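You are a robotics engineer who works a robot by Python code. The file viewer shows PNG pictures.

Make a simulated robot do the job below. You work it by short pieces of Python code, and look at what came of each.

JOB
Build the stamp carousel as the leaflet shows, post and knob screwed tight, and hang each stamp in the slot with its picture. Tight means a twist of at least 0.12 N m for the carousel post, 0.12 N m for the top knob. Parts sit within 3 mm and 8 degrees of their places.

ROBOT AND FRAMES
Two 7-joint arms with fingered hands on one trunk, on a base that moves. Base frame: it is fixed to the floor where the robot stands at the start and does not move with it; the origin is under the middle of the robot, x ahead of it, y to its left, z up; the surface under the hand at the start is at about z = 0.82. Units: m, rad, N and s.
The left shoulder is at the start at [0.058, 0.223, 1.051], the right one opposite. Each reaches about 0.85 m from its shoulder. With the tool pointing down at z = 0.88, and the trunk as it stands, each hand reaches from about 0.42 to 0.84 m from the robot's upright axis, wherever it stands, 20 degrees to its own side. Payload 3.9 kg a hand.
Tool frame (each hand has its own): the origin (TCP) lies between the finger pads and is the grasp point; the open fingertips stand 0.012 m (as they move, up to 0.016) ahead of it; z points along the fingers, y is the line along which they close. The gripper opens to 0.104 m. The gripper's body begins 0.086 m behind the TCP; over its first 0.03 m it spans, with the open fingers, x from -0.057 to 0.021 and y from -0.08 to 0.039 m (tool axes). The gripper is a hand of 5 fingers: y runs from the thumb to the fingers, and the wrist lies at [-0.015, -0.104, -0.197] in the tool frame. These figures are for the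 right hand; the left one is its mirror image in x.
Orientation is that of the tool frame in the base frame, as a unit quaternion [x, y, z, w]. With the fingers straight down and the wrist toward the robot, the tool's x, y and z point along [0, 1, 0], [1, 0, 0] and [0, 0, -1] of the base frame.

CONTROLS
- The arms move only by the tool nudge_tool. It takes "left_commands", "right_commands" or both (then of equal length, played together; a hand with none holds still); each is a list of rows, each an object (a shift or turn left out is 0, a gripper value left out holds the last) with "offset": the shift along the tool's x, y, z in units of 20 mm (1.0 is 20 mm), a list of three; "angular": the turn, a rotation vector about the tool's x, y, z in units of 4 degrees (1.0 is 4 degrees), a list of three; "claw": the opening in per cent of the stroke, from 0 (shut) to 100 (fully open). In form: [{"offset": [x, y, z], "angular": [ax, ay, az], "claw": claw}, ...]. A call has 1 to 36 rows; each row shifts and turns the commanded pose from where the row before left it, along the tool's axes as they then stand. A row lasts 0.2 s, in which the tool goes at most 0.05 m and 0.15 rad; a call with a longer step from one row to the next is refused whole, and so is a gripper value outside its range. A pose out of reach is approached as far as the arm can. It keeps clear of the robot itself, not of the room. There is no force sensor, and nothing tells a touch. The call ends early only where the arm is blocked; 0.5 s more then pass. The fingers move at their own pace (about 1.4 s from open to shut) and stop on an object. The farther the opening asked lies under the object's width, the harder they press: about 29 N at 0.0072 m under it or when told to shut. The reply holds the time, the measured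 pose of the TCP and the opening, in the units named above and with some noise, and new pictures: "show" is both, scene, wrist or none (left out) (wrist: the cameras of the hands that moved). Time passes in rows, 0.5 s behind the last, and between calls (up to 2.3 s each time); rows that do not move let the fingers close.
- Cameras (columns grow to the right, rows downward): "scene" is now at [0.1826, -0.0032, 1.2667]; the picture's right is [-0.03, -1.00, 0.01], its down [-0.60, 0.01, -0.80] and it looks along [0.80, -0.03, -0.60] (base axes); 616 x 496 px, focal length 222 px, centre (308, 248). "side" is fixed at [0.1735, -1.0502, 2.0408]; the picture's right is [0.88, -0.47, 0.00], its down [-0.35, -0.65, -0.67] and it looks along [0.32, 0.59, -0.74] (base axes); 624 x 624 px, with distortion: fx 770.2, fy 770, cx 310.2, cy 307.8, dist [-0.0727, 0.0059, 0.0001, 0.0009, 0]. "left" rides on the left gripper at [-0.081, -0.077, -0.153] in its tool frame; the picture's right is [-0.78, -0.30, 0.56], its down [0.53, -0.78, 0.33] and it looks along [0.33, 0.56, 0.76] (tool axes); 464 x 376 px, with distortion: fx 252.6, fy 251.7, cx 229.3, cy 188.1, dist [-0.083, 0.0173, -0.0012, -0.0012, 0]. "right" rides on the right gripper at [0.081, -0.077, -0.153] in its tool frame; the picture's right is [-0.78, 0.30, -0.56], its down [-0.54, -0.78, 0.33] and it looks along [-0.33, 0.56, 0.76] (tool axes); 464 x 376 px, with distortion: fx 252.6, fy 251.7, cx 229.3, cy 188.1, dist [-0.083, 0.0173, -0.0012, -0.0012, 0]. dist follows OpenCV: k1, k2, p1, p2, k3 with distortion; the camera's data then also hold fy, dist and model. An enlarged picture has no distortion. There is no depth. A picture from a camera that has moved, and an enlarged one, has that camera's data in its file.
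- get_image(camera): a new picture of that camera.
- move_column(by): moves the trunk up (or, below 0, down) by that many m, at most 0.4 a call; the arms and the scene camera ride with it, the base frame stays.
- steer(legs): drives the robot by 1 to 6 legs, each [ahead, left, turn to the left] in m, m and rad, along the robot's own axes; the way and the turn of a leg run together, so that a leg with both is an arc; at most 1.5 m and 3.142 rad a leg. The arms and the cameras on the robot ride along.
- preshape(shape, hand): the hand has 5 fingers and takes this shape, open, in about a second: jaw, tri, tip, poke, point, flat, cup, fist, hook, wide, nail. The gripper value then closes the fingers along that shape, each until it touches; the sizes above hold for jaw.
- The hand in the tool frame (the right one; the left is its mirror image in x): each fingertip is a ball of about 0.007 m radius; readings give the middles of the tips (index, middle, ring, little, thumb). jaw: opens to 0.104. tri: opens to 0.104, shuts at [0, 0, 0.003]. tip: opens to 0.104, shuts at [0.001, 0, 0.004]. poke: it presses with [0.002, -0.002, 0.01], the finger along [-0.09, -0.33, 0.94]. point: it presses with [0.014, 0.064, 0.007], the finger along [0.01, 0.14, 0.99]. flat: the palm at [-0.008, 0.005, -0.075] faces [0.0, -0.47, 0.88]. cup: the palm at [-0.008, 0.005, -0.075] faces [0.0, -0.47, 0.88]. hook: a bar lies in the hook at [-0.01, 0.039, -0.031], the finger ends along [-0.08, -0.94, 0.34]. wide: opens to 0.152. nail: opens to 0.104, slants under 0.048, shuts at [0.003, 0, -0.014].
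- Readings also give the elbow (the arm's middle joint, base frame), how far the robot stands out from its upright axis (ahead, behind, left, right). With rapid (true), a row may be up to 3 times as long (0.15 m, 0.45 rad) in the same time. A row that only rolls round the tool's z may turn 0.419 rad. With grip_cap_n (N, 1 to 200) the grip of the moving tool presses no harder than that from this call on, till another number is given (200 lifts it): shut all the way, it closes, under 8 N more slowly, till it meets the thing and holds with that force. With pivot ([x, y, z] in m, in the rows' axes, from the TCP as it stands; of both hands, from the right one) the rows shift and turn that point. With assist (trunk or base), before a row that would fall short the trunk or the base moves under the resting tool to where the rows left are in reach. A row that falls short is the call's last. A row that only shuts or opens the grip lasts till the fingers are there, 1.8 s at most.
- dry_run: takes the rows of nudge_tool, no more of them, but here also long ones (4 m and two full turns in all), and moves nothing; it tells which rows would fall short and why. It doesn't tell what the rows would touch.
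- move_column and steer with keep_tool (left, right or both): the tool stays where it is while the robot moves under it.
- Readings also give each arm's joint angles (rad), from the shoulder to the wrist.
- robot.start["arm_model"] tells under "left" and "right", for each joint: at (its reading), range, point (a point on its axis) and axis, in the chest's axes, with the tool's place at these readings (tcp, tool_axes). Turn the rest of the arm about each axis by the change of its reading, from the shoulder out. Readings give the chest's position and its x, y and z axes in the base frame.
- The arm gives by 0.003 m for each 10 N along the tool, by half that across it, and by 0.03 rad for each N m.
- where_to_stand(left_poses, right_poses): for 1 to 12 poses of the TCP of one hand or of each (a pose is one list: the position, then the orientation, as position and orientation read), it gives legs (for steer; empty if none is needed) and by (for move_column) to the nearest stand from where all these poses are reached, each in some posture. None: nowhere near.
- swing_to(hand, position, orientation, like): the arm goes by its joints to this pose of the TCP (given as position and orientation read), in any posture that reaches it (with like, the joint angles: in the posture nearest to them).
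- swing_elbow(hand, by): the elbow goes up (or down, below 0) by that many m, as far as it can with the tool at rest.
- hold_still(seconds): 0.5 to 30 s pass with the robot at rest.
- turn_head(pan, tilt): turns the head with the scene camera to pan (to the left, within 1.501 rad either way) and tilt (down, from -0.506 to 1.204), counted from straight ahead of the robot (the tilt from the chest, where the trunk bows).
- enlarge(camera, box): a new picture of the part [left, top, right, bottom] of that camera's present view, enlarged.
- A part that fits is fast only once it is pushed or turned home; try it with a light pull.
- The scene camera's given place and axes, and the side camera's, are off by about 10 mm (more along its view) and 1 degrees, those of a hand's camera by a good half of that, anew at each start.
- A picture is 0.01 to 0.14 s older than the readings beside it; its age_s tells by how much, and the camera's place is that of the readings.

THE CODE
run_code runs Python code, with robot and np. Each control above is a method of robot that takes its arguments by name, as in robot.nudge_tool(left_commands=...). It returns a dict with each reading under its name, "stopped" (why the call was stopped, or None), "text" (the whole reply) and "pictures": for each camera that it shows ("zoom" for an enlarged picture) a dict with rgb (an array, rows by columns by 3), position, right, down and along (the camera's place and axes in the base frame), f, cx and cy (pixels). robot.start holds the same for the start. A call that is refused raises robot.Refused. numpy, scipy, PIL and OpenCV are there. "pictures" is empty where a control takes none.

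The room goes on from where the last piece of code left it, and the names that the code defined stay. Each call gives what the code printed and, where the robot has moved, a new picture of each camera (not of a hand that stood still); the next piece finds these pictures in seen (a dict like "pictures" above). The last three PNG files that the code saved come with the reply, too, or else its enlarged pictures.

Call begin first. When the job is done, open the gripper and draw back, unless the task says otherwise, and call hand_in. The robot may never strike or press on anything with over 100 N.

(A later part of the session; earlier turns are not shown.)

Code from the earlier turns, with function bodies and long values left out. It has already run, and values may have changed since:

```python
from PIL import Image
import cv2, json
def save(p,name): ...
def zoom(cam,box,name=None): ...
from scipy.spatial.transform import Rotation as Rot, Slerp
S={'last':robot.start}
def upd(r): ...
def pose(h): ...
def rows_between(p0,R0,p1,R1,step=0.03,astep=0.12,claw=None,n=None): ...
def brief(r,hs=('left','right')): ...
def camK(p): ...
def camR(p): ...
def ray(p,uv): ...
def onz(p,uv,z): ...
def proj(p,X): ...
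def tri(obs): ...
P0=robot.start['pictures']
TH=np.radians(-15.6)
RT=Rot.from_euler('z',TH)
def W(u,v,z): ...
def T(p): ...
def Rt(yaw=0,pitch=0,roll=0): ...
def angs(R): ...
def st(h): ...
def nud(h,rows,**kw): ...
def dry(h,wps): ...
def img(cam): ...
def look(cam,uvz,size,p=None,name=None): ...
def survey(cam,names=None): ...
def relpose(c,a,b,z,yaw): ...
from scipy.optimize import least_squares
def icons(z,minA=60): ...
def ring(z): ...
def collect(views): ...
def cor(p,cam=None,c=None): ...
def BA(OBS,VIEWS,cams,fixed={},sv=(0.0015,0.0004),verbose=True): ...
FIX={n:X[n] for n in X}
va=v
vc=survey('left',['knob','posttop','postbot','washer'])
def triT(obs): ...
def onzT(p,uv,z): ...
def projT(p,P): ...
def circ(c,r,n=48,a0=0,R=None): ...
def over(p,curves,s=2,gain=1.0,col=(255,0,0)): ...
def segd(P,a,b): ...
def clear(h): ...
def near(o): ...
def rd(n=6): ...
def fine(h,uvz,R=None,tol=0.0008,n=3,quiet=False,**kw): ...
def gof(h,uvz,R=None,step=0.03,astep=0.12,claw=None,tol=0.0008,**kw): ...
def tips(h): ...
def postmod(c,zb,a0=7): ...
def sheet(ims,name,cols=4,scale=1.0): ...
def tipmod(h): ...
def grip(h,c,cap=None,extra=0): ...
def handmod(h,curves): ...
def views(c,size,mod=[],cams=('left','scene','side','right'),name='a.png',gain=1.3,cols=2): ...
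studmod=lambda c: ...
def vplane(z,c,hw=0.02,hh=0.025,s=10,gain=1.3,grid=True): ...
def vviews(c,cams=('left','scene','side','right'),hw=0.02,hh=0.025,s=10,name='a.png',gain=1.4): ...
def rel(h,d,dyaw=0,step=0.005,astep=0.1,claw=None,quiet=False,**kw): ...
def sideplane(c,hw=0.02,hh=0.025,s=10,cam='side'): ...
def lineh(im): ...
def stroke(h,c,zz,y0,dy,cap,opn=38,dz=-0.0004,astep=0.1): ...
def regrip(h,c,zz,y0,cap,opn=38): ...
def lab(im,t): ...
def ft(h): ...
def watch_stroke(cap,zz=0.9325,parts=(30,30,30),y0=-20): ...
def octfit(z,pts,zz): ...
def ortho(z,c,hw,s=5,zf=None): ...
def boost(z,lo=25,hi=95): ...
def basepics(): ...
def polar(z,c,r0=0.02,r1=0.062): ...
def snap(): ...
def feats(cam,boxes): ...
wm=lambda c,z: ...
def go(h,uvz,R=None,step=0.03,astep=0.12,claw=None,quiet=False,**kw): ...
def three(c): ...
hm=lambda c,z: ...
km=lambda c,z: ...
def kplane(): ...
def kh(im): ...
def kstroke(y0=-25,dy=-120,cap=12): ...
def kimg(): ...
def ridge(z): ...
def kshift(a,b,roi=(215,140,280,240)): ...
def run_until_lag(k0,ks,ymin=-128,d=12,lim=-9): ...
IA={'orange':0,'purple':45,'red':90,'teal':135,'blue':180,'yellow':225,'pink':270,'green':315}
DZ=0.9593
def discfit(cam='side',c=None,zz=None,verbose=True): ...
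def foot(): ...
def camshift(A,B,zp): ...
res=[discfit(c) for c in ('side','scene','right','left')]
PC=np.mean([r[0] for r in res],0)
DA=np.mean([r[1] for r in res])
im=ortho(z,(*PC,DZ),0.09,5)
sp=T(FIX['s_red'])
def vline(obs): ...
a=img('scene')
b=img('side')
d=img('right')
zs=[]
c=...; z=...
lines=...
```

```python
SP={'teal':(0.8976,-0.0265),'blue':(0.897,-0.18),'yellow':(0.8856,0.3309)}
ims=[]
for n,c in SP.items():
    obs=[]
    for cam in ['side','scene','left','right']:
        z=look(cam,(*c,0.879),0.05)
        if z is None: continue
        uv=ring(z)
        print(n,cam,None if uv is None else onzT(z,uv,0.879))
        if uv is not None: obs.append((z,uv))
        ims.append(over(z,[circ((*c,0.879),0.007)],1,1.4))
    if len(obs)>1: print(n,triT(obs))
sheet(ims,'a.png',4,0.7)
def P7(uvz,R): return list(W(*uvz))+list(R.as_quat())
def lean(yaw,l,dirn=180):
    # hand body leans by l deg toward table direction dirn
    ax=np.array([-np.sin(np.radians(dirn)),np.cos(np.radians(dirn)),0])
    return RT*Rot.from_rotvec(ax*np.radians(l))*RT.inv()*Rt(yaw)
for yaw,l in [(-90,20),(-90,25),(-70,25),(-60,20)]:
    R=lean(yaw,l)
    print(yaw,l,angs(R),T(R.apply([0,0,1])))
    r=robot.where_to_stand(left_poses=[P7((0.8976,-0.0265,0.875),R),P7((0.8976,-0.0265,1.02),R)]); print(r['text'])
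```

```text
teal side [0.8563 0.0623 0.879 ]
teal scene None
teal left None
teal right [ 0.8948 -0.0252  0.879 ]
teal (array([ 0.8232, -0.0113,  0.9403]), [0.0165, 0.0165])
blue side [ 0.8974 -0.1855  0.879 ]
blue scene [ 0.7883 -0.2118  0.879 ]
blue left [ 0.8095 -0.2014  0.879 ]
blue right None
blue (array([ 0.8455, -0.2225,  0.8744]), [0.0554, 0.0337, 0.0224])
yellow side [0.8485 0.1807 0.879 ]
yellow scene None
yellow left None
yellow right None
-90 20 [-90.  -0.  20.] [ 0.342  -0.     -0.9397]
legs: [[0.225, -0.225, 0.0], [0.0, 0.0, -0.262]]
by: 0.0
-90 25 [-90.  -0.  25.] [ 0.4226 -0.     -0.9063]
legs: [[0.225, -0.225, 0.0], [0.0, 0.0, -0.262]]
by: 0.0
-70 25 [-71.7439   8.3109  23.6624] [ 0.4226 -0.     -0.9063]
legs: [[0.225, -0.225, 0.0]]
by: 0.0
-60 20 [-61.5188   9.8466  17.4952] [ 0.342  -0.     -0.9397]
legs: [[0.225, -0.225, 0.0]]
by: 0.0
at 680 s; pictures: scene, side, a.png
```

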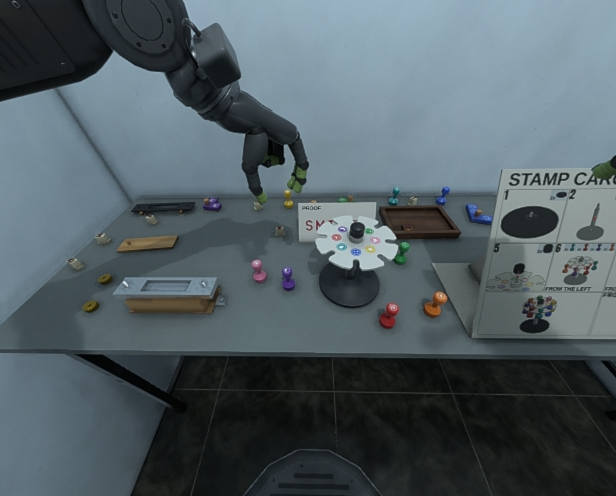

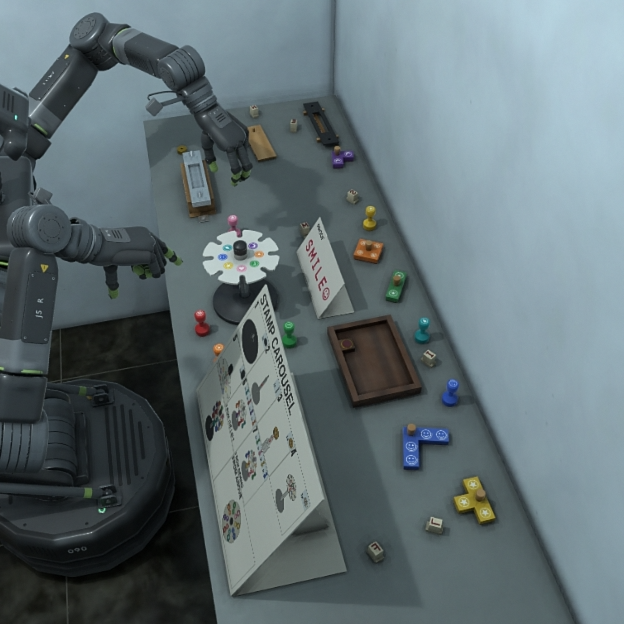

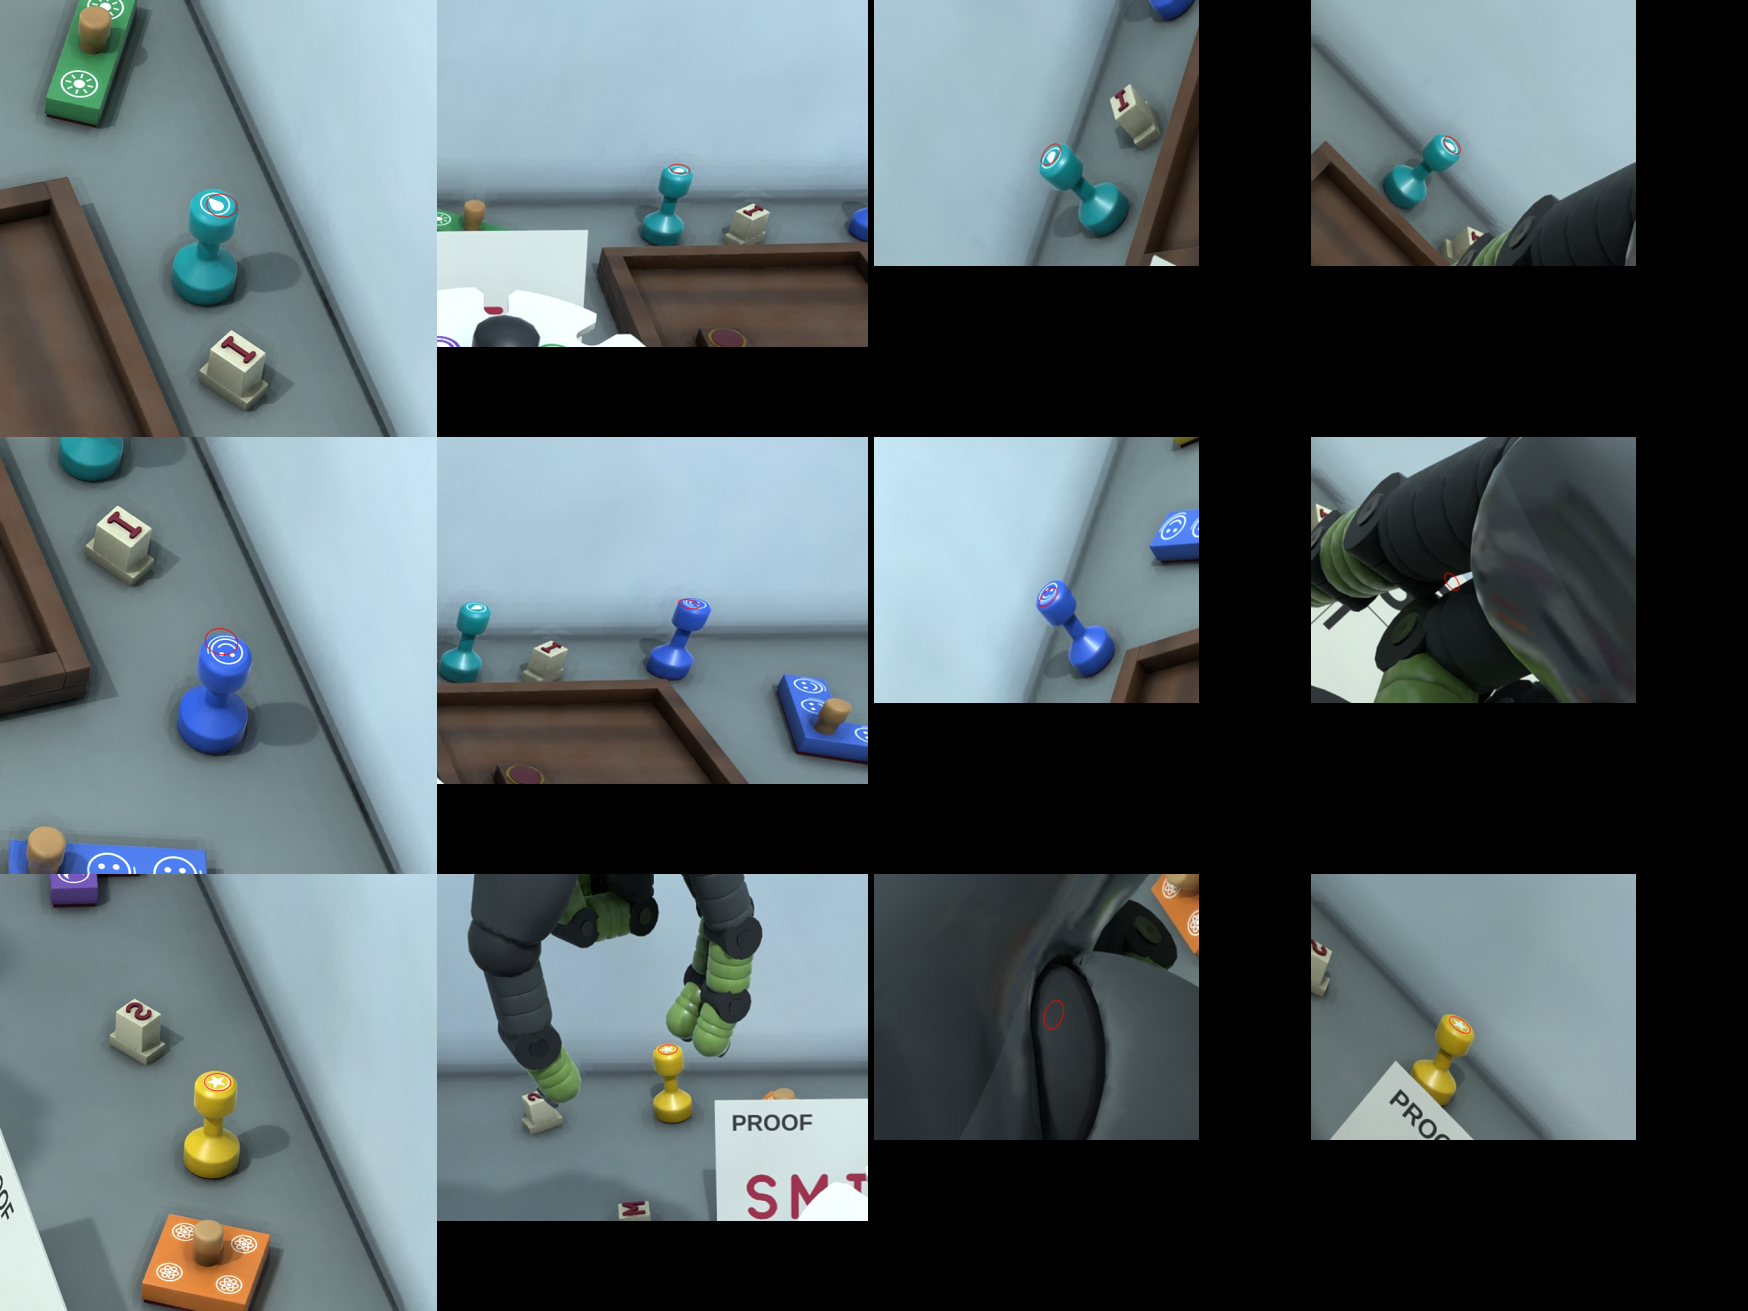

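```python
AM=robot.start['arm_model']
def FK(h,q,chest=None):
    m=AM[h]; Rm=np.eye(3); t=np.zeros(3); pts=[]
    for i in range(7):
        a=np.array(m['axis'][i]); p=np.array(m['point'][i]); Ri=Rot.from_rotvec(a/np.linalg.norm(a)*(q[i]-m['at'][i])).as_matrix()
        pts.append(Rm@p+t)
        t=Rm@(p-Ri@p)+t; Rm=Rm@Ri
    tcp=Rm@np.array(m['tcp'])+t; Rt_=Rm@np.array(m['tool_axes']).T
    cp,cR=chest if chest is not None else chestT()
    return cR@tcp+cp, cR@Rt_, np.array(pts)@cR.T+cp
def chestT(du=0,dv=0,dyaw=0,dz=0):
    r=S['last']; cp=T(r['chest position']); cR=RT.inv().as_matrix()@np.array(r['chest axes']).T
    b=T([*r['robot x, y, heading'][:2],0]); Z=Rot.from_euler('z',dyaw,degrees=True).as_matrix()
    return Z@(cp-b)+b+[du,dv,dz], Z@cR
for h in ['left','right']:
    p,R,pts=FK(h,S['last'][h+'_joint angles']); print(p,T(pose(h)[0]),pts[3],T(S['last'][h+'_elbow']), (Rot.from_matrix(R).inv()*RT.inv()*pose(h)[1]).magnitude())
def IK(h,uvz,R,chest=None,q0=None,w=0.02):
    rg=np.array(AM[h]['range']); q0=np.array(S['last'][h+'_joint angles'] if q0 is None else q0); RTt=(RT.inv()*R)
    chest=chest or chestT()
    def f(q):
        p,Rm,pts=FK(h,q,chest)
        return np.r_[(p-uvz)*10,(Rot.from_matrix(Rm)*RTt.inv()).as_rotvec()*2,w*(q-q0)*0.3]
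    s=least_squares(f,np.clip(q0,rg[:,0]+0.06,rg[:,1]-0.06),bounds=(rg[:,0]+0.05,rg[:,1]-0.05))
    p,Rm,pts=FK(h,s.x,chest)
    return s.x,np.linalg.norm(p-uvz),np.linalg.norm(s.fun[3:6])/2,pts
SP={'teal':(0.8948,-0.0252),'blue':(0.8974,-0.1855),'yellow':(0.8856,0.3309)}
for n in ['teal','blue']:
  for (du,dv,dy) in [(0.1,-0.1,0),(0.1,-0.2,0),(0.1,-0.1,-15),(0.1,-0.2,-15),(0.1,-0.3,0),(0.14,-0.2,-15),(0.1,0,-30)]:
    out=[]
    for yaw,l in [(-90,25),(-70,25),(-50,25),(-30,25),(-90,35)]:
        q,e,ea,pts=IK('left',np.array([*SP[n],0.875]),lean(yaw,l),chestT(du,dv,dy))
        out.append('%.3f/%.2f/e%.2f'%(e,ea,q[3]))
    print(n,du,dv,dy,out)
```

```text
[0.5582 0.3004 1.064 ] [0.5588 0.2994 1.0618] [0.3397 0.6398 1.2067] [0.34   0.6412 1.2056] 0.002645830555672433
[ 0.3814 -0.0402  1.1401] [ 0.3811 -0.0409  1.1394] [ 0.1602 -0.2959  1.113 ] [ 0.1578 -0.2946  1.1117] 0.0033312840565587654
teal 0.1 -0.1 0 ['0.028/0.13/e0.20', '0.014/0.06/e0.24', '0.003/0.01/e0.33', '0.000/0.00/e0.44', '0.014/0.06/e0.24']
teal 0.1 -0.2 0 ['0.008/0.04/e0.13', '0.000/0.00/e0.58', '0.000/0.00/e0.84', '0.000/0.00/e0.96', '0.000/0.00/e0.55']
teal 0.1 -0.1 -15 ['0.000/0.00/e0.44', '0.000/0.00/e0.82', '0.000/0.00/e0.99', '0.000/0.00/e1.05', '0.000/0.00/e0.80']
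teal 0.1 -0.2 -15 ['0.000/0.00/e0.87', '0.000/0.00/e1.11', '0.000/0.00/e1.27', '0.000/0.00/e1.34', '0.000/0.00/e1.10']
teal 0.1 -0.3 0 ['0.000/0.00/e0.41', '0.000/0.00/e0.83', '0.000/0.00/e1.06', '0.000/0.00/e1.18', '0.000/0.00/e0.82']
teal 0.14 -0.2 -15 ['0.000/0.00/e1.16', '0.000/0.00/e1.34', '0.000/0.00/e1.47', '0.000/0.00/e1.53', '0.000/0.00/e1.33']
teal 0.1 0 -30 ['0.000/0.00/e0.61', '0.000/0.00/e0.89', '0.000/0.00/e1.02', '0.000/0.00/e1.04', '0.000/0.00/e0.88']
blue 0.1 -0.1 0 ['0.098/0.32/e0.52', '0.090/0.26/e0.56', '0.086/0.24/e0.60', '0.088/0.25/e0.66', '0.090/0.26/e0.55']
blue 0.1 -0.2 0 ['0.050/0.20/e0.34', '0.038/0.13/e0.39', '0.030/0.10/e0.46', '0.030/0.10/e0.54', '0.038/0.14/e0.38']
blue 0.1 -0.1 -15 ['0.045/0.18/e0.13', '0.033/0.12/e0.15', '0.026/0.09/e0.22', '0.027/0.09/e0.31', '0.034/0.12/e0.14']
blue 0.1 -0.2 -15 ['0.012/0.06/e0.13', '0.000/0.00/e0.39', '0.000/0.00/e0.67', '0.000/0.00/e0.73', '0.000/0.00/e0.36']
blue 0.1 -0.3 0 ['0.020/0.09/e0.13', '0.005/0.02/e0.13', '0.000/0.00/e0.55', '0.000/0.00/e0.69', '0.005/0.02/e0.13']
blue 0.14 -0.2 -15 ['0.000/0.00/e0.51', '0.000/0.00/e0.83', '0.000/0.00/e0.98', '0.000/0.00/e1.01', '0.000/0.00/e0.82']
blue 0.1 0 -30 ['0.050/0.19/e0.13', '0.039/0.14/e0.13', '0.033/0.11/e0.13', '0.035/0.12/e0.13', '0.039/0.14/e0.13']
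at 680 s; pictures: none, as the robot has not moved
```

```python
r=upd(robot.turn_head(pan=-0.3,tilt=1.2)); a=r['pictures']['scene']; a['cam']='scene'
z=zoom('side',[0,150,300,600]); z['cam']='side'
b=T([*S['last']['robot x, y, heading'][:2],0])
cur=[circ((b[0],b[1],0.2),0.3),np.array([[0.4,-0.8,0.82],[0.4,0.9,0.82]])]
sheet([over(a,[circ((b[0],b[1],0.82),0.15)[i:i+1] for i in range(0,48,2)]+[circ((b[0],b[1],0.82),0.2)[i:i+1] for i in range(0,48,2)],1.6,2.2),over(z,[circ((b[0],b[1],0.82),0.2)],1.4,1.6)],'a.png',2)
```

```text
at 681 s; pictures: scene, side, a.png
```

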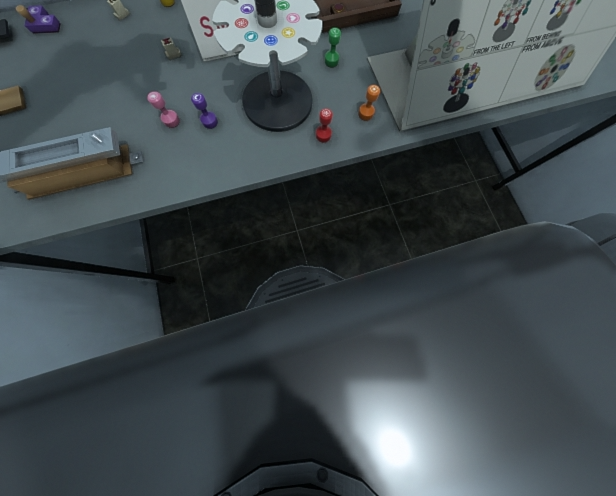

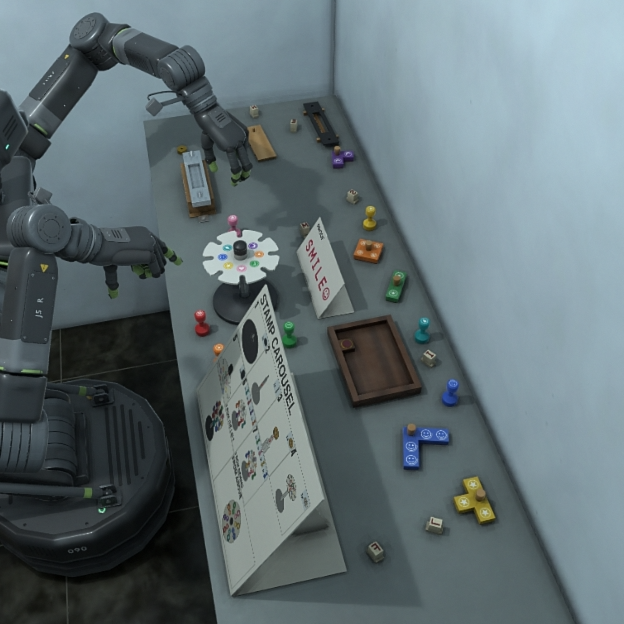

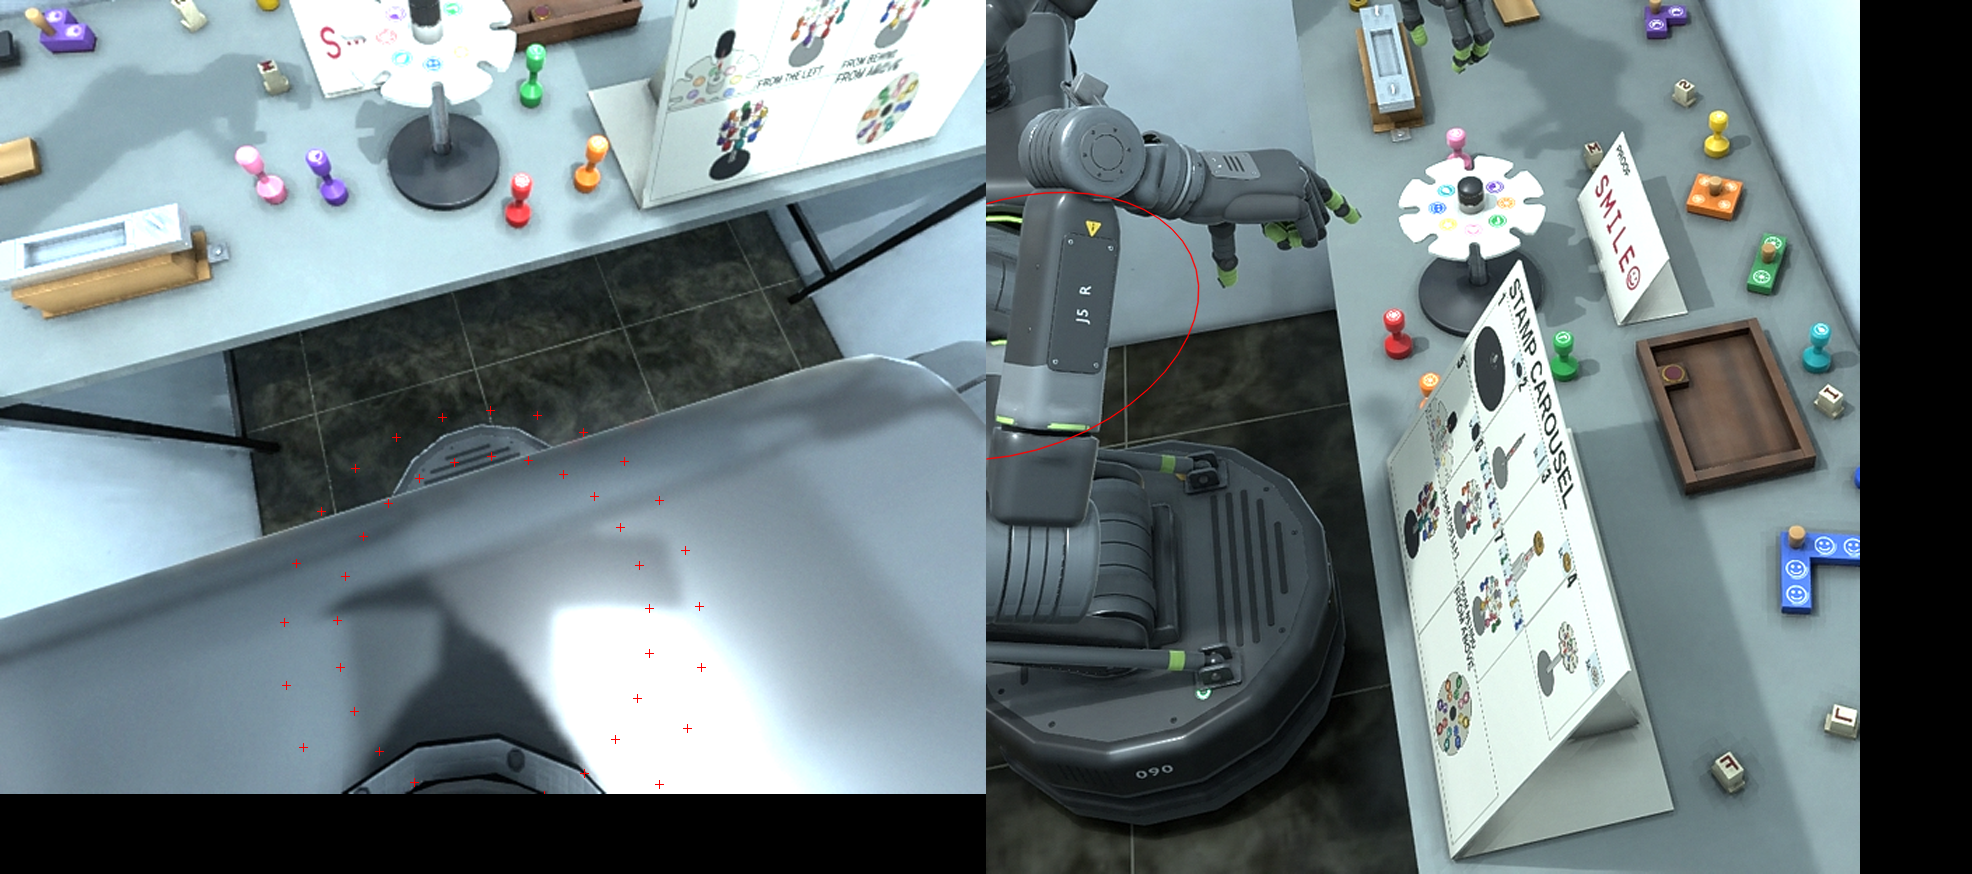

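```python
upd(robot.turn_head(pan=0.0,tilt=0.6))
dry('right',[((0.33,-0.10,1.21),Rt(15,25))])
go('right',(0.33,-0.10,1.21),Rt(15,25))
go('left',(0.56,0.36,1.14),Rt(-60,0,15))
def drive(u,v,yaw):
    x,y,hd=S['last']['robot x, y, heading']; tgt=W(u,v,0)[:2]-[x,y]
    a=tgt@[np.cos(hd),np.sin(hd)]; l=tgt@[-np.sin(hd),np.cos(hd)]; dt=np.radians(TH if abs(TH)>1 else np.degrees(TH))+np.radians(yaw)-hd
    legs=[[float(a),float(l),0.0]]+([[0.0,0.0,float(dt)]] if abs(dt)>0.01 else [])
    r=upd(robot.steer(legs=legs)); x,y,hd=r['robot x, y, heading']
    print('drive',legs,r['stopped'],T([x,y,0]),np.degrees(hd)-np.degrees(RT.as_rotvec()[2])); return r
print(TH,RT.as_rotvec())
```

```text
every row is in reach
right fingertips at the last pose, as now bent (base frame): [[0.344, -0.184, 1.233], [0.267, -0.193, 1.251], [0.261, -0.209, 1.257], [0.257, -0.221, 1.263], [0.238, -0.184, 1.183]]
right t=684.8 uvz=[ 0.3283 -0.0996  1.2092] ypr=[14.8 24.9  0.1] w=0.0989 q=[2.719, 1.527, -1.136, 2.096, 1.936, -1.742, 0.518] elb=[ 0.122 -0.304  1.081] stop=None
left t=686.8 uvz=[0.562  0.3591 1.1417] ypr=[-59.9   0.   14.9] w=0.0463 q=[2.44, 0.672, -1.635, 1.595, 1.958, -1.251, -0.134] elb=[0.307 0.662 1.224] stop=None
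-0.2722713633111154 [ 0.      0.     -0.2723]
at 687 s; pictures: scene, right, left, side
```

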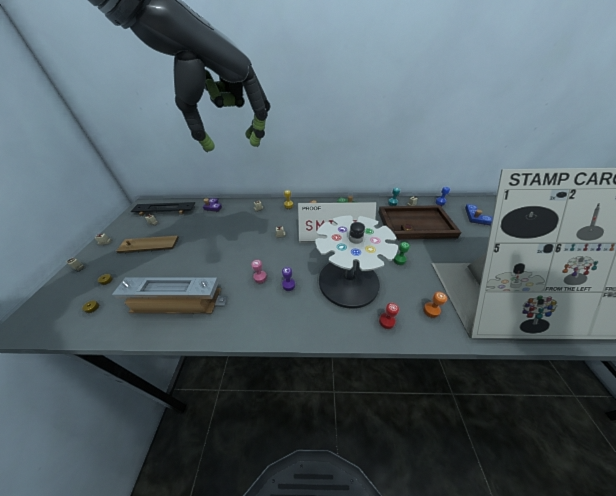

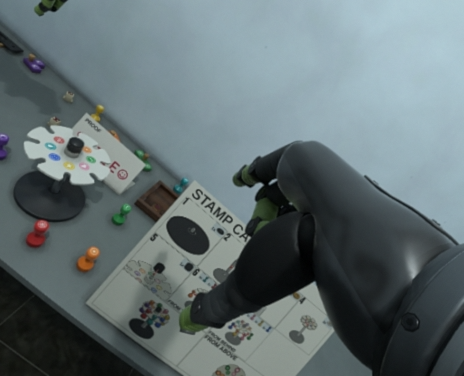

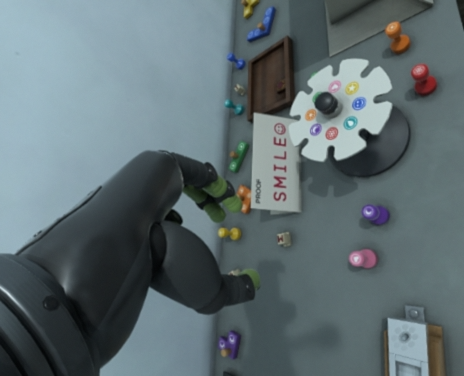

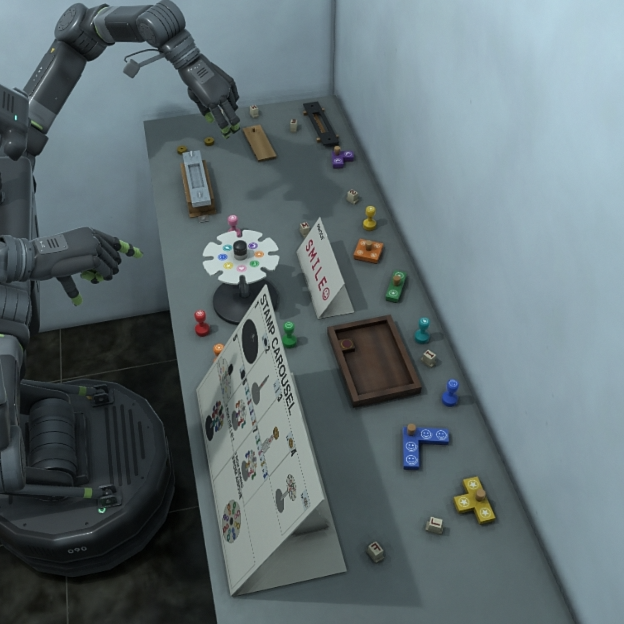

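```python
r=drive(0.167,0.11,-15)
st('left');st('right');print(clear('left'),clear('right'))
for c in ['side','scene','left','right']: discfit(c)
```

```text
drive [[0.1186317981871656, -0.13997721475317462, 0.0], [0.0, 0.0, -0.2690707511102648]] None [0.1664 0.1079 0.    ] -15.91267873219528
left t=689.4 uvz=[0.6911 0.0723 1.1394] ypr=[-75.9   0.   14.8] w=0.0463 q=[2.44, 0.672, -1.635, 1.595, 1.958, -1.251, -0.134] elb=[0.536 0.435 1.225] stop=None
right t=689.4 uvz=[ 0.3417 -0.3024  1.2075] ypr=[-1.1 25.   0.1] w=0.0989 q=[2.719, 1.525, -1.136, 2.096, 1.936, -1.742, 0.52] elb=[ 0.085 -0.44   1.085] stop=None
leaflet: forearm 0.322 hand 0.169 cam 0.238 | wall elbow 0.495 leaflet: forearm 0.419 hand 0.261 cam 0.429 | wall elbow 1.370
side disc [0.5588 0.1614] orange at -6.96 n 7 / 7
scene disc [0.5586 0.1622] orange at -6.94 n 6 / 6
at 689 s; pictures: scene, right, left, side, 1421_zoom.png, 1423_zoom.png
```

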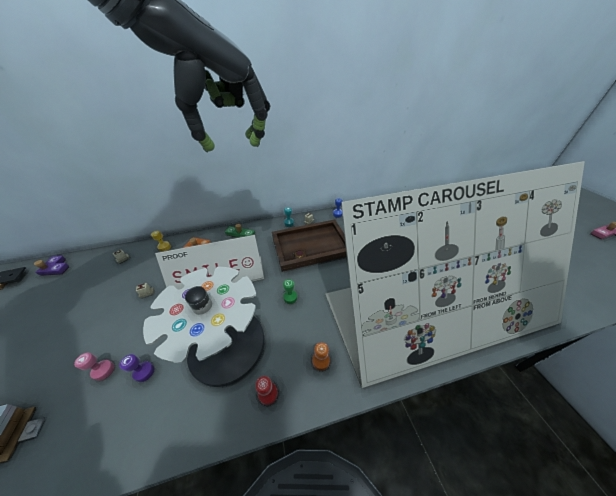

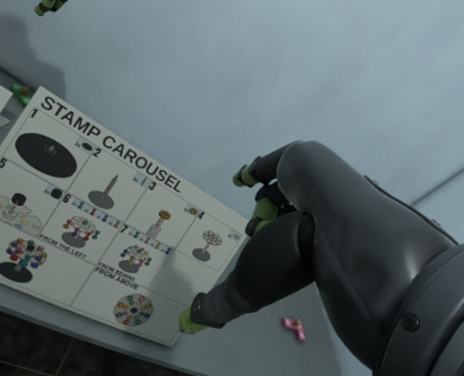

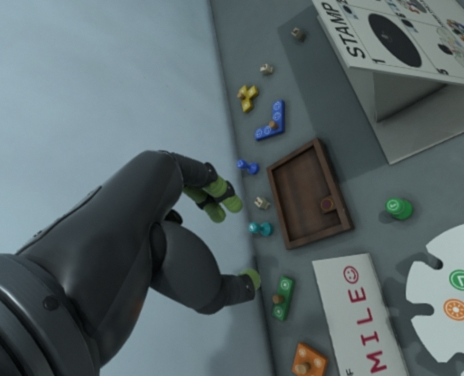

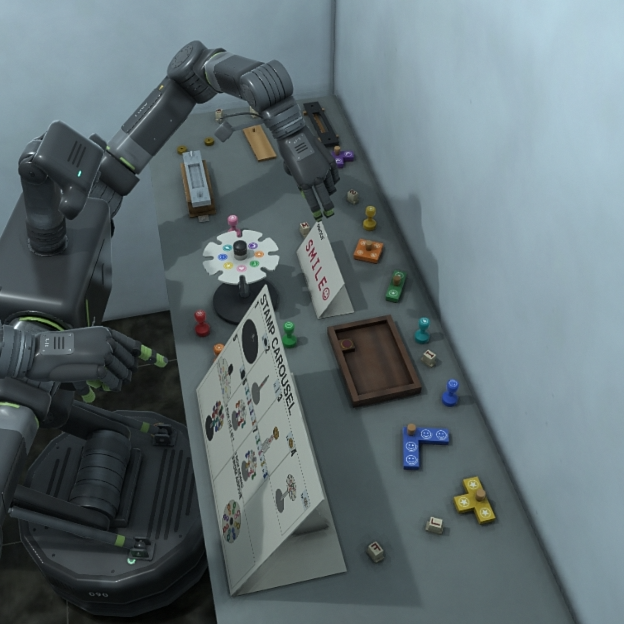

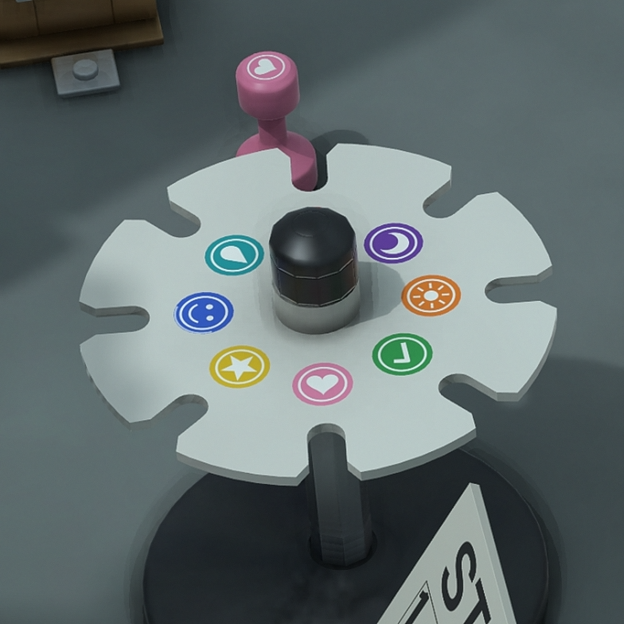

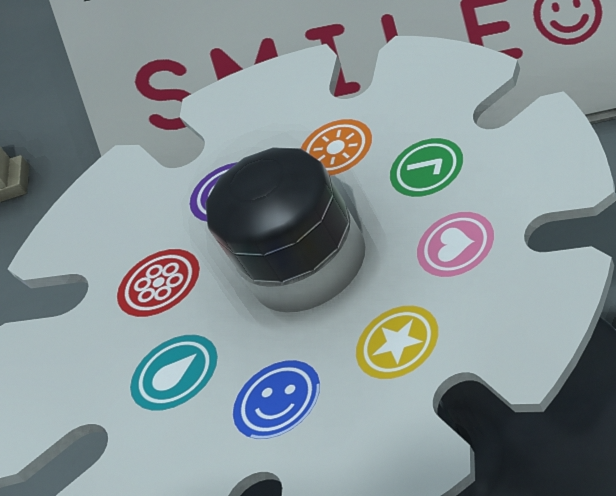

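```python
def ringat(cam,uvz,size=0.05,rad=0.014):
    z=look(cam,uvz,size)
    if z is None: return None,None
    c=projT(z,np.array(uvz))[0]; q=cor(z); d=np.linalg.norm(W(*uvz)-q['position']); px=int(rad*q['f']/d*1.25)
    rgb=np.asarray(z['rgb']).astype('uint8'); x0,y0=max(0,int(c[0])-px),max(0,int(c[1])-px)
    sub=rgb[y0:int(c[1])+px,x0:int(c[0])+px]
    if sub.size==0: return z,None
    s=max(1,int(200/px)); sub=cv2.resize(sub,None,fx=s,fy=s,interpolation=cv2.INTER_CUBIC)
    mn=cv2.GaussianBlur(sub.min(2).astype('float32'),(0,0),0.5*s); res=[]
    for th in np.linspace(np.percentile(mn,15),mn.max(),14)[2:-1]:
        cs,hi=cv2.findContours((mn>th).astype('uint8'),cv2.RETR_CCOMP,cv2.CHAIN_APPROX_NONE)
        if hi is None: continue
        for cc,h in zip(cs,hi[0]):
            if h[3]!=-1 or len(cc)<40: continue
            A=cv2.contourArea(cc); e=cv2.fitEllipse(cc)
            if A<100 or abs(np.pi*e[1][0]*e[1][1]/4/A-1)>0.02: continue
            dia=max(e[1])/s*d/q['f']
            if 0.0125<dia<0.0195: res.append((np.array(e[0])+0.5)/s-0.5+[x0,y0])
    return z,(np.median(res,0) if res else None)
def findstamp(n,c=None,zz=0.879,cams=('side','scene','left','right')):
    c=SP[n] if c is None else c; obs=[]
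    for k in cams:
        z,uv=ringat(k,(*c,zz))
        if uv is not None: obs.append((z,uv)); print(n,k,onzT(z,uv,zz).round(4))
    if len(obs)>1: print(' tri',triT(obs))
    return obs
RL=lean(-90,22)
t=SP['teal']
dry('left',[((0.84,t[1],1.02),RL),((0.875,t[1],0.94),RL),((*t,0.875),RL)])
go('left',(0.84,t[1],1.02),RL)
go('left',(0.87,t[1],0.94),RL)
print(clear('left'))
findstamp('teal');findstamp('blue')
z=vviews((*t,0.90),hw=0.06,hh=0.08,s=4)
```

```text
every row is in reach
left fingertips at the last pose, as now bent (base frame): [[0.842, -0.293, 0.869], [0.858, -0.297, 0.876], [0.86, -0.259, 0.937], [0.869, -0.261, 0.947], [0.866, -0.236, 0.873]]
left t=691.8 uvz=[ 0.84   -0.0252  1.0211] ypr=[-90.1  -0.1  22. ] w=0.0465 q=[2.049, 0.356, -1.606, 1.051, 1.883, -1.044, -0.733] elb=[0.599 0.316 1.145] stop=None
left t=693.0 uvz=[ 0.8716 -0.0261  0.9412] ypr=[-90.1  -0.   22. ] w=0.0465 q=[1.913, 0.335, -1.642, 0.972, 1.88, -0.929, -0.84] elb=[0.609 0.306 1.106] stop=None
leaflet: forearm 0.258 hand 0.262 cam 0.181 | wall elbow 0.624
teal scene [ 0.8958 -0.0249  0.879 ]
teal left [ 0.8948 -0.0243  0.879 ]
 tri (array([ 0.8946, -0.0245,  0.8795]), [0.0004, 0.0004])
blue side [ 0.8975 -0.1855  0.879 ]
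blue scene [ 0.8983 -0.1854  0.879 ]
blue left [ 0.8973 -0.1848  0.879 ]
 tri (array([ 0.8977, -0.1853,  0.8789]), [0.0002, 0.0004, 0.0003])
at 693 s; pictures: scene, left, side, a.png
```

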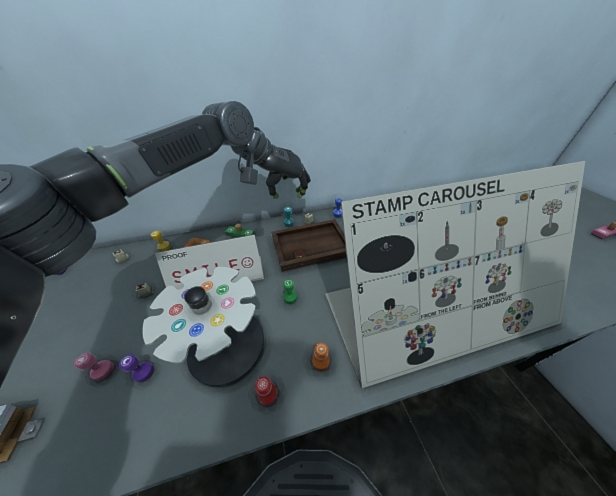

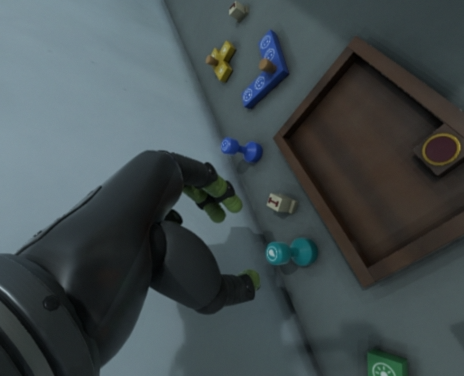

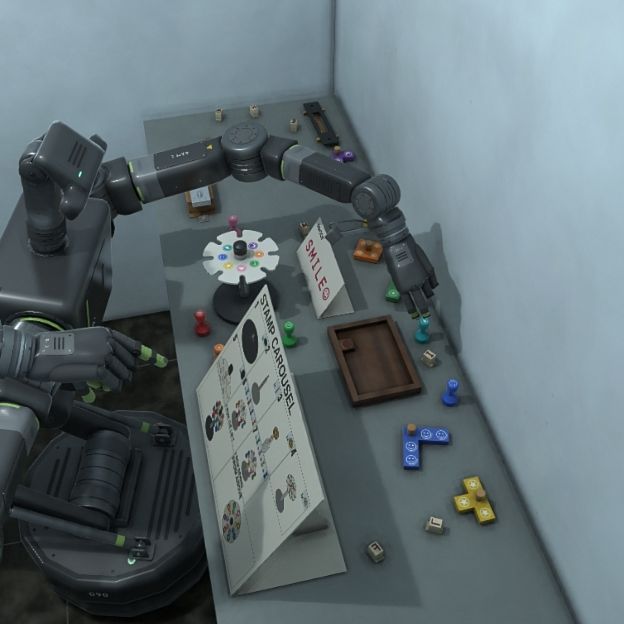

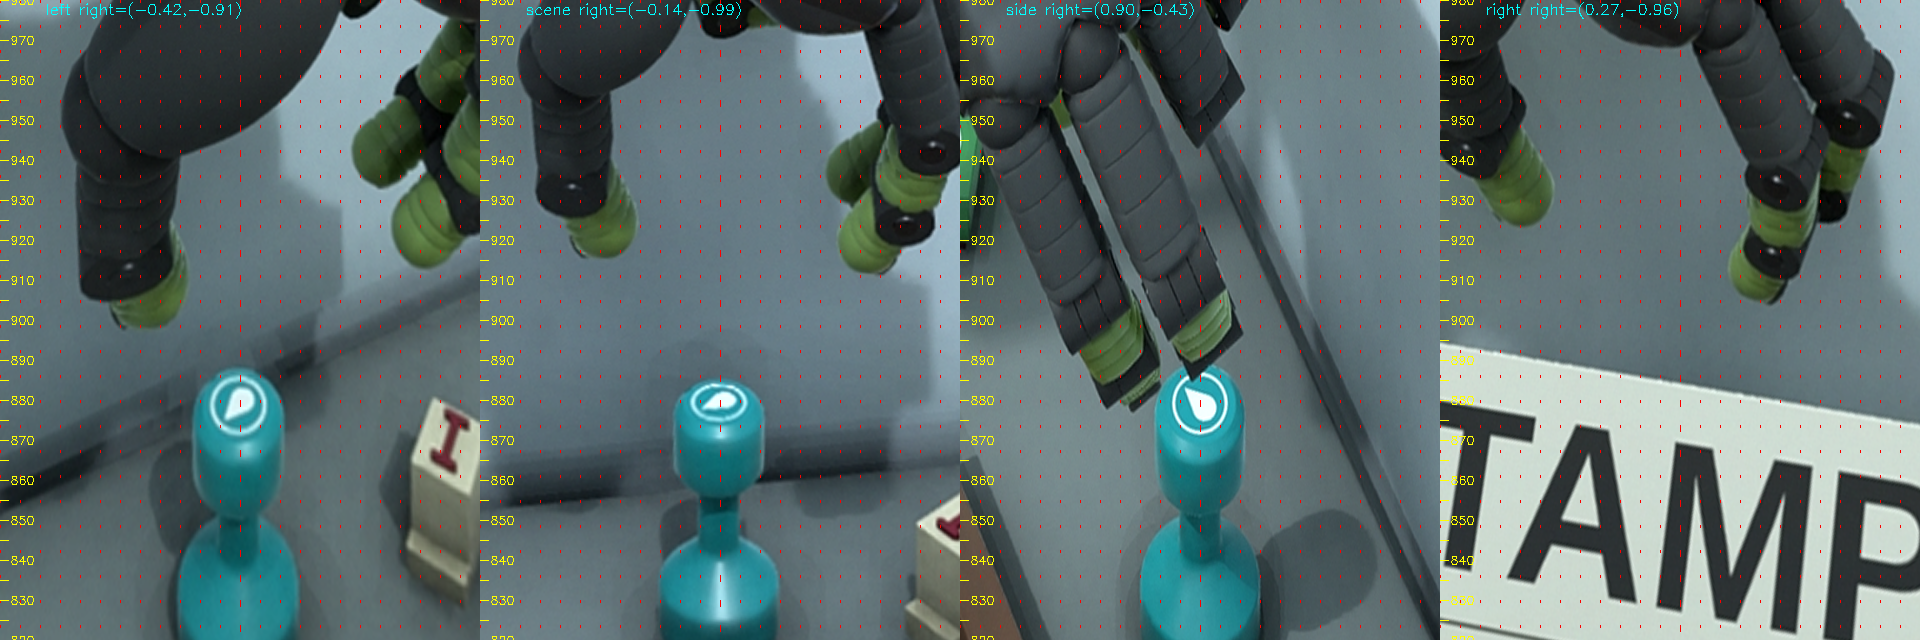

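```python
SP['teal']=(0.8948,-0.0248); SP['blue']=(0.8976,-0.1853)
t=SP['teal']
gof('left',(t[0]-0.0015,t[1]+0.001,0.905),RL,step=0.012)
gof('left',(t[0]-0.0015,t[1]+0.001,0.8752),RL,step=0.008)
print(tips('left'))
z=vviews((*t,0.87),hw=0.045,hh=0.05,s=6,cams=('left','scene','side'))
```

```text
left t=696.0 uvz=[ 0.8934 -0.023   0.9046] ypr=[-89.6   0.5  21.9] w=0.0465 q=[1.827, 0.291, -1.606, 0.838, 1.883, -0.909, -0.948] elb=[0.612 0.292 1.081] stop=None
left t=698.4 uvz=[ 0.8933 -0.0234  0.8746] ypr=[-89.9  -0.2  22. ] w=0.0465 q=[1.791, 0.291, -1.637, 0.846, 1.888, -0.862, -0.965] elb=[0.617 0.292 1.066] stop=None
[[ 0.8864 -0.0533  0.8668]
 [ 0.9029 -0.0536  0.8738]
 [ 0.8959 -0.0173  0.9361]
 [ 0.9041 -0.0165  0.946 ]
 [ 0.8944  0.0075  0.8719]]
at 698 s; pictures: scene, left, side, a.png
```

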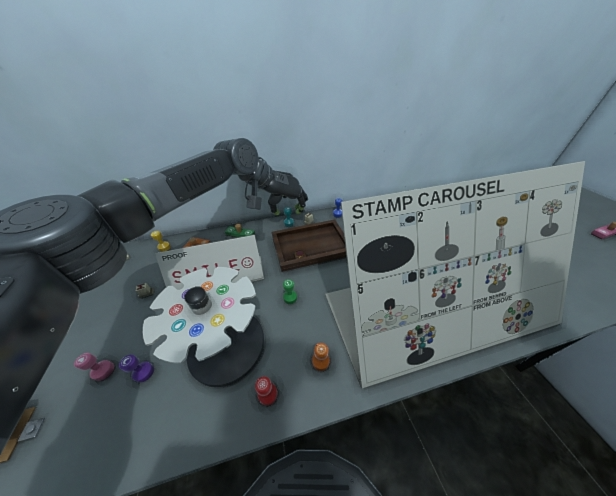

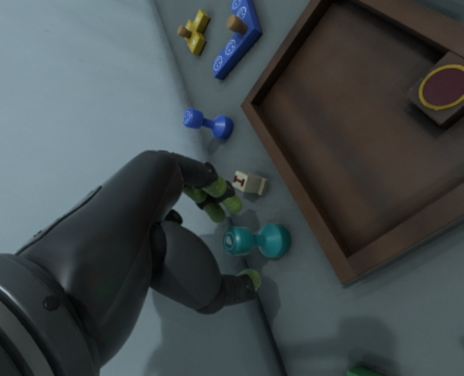

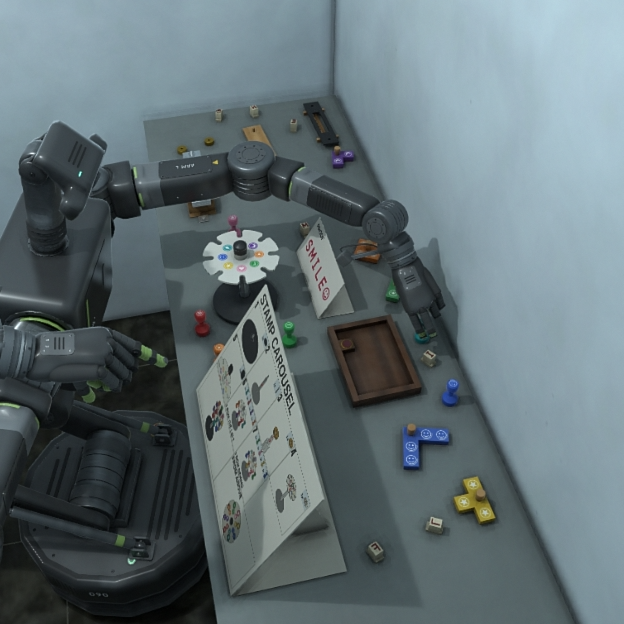

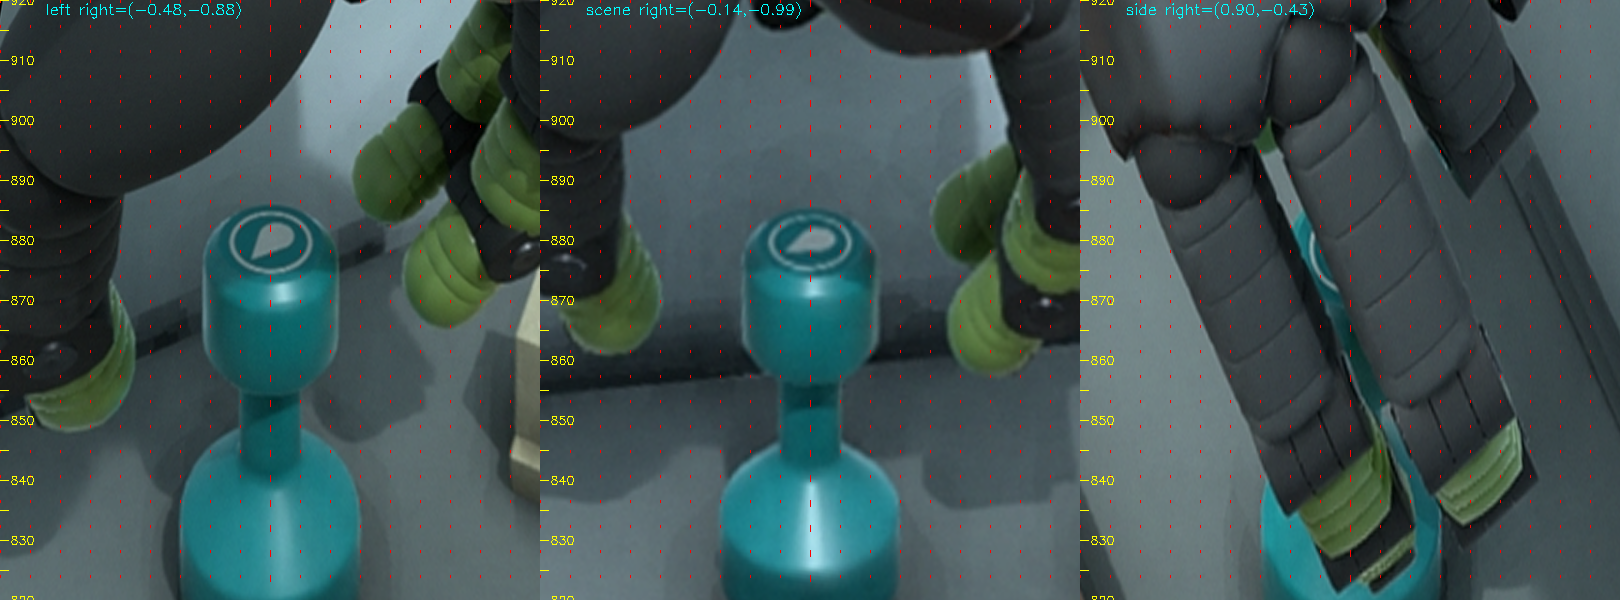

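```python
grip('left',0,cap=6,extra=3)
st('left');print(tips('left')[[0,1,4]])
z1=look('left',(*t,0.86),0.09);z2=look('scene',(*t,0.86),0.09)
ims=[vplane(z1,(*t,0.86),0.035,0.045,7),vplane(z2,(*t,0.86),0.035,0.045,7)]
rel('left',(0,0,0.012),step=0.004)
z1=look('left',(*t,0.872),0.09);z2=look('scene',(*t,0.872),0.09)
ims+=[vplane(z1,(*t,0.872),0.035,0.045,7),vplane(z2,(*t,0.872),0.035,0.045,7)]
sheet(ims,'a.png',4); print(ft('left'))
```

```text
grip left 0.0127 [[-0.0093, 0.0096, 0.0045], [0.0093, 0.0126, 0.0039], [0.0004, -0.0186, 0.0026]]
left t=700.7 uvz=[ 0.8932 -0.0235  0.8746] ypr=[-89.9  -0.2  22. ] w=0.0127 q=[1.791, 0.291, -1.639, 0.846, 1.888, -0.862, -0.965] elb=[0.61  0.291 1.065] stop=None
[[ 0.8863 -0.033   0.8669]
 [ 0.9033 -0.036   0.8744]
 [ 0.8945 -0.0049  0.8724]]
left t=701.8 uvz=[ 0.8928 -0.0235  0.8864] ypr=[-89.9  -0.2  22. ] w=0.0135 q=[1.805, 0.29, -1.63, 0.845, 1.888, -0.881, -0.96] elb=[0.613 0.289 1.069] stop=None
[[-9.3, 9.6, 4.5], [9.3, 12.6, 3.9], [0.4, -18.6, 2.6]]
at 702 s; pictures: scene, left, side, a.png
```

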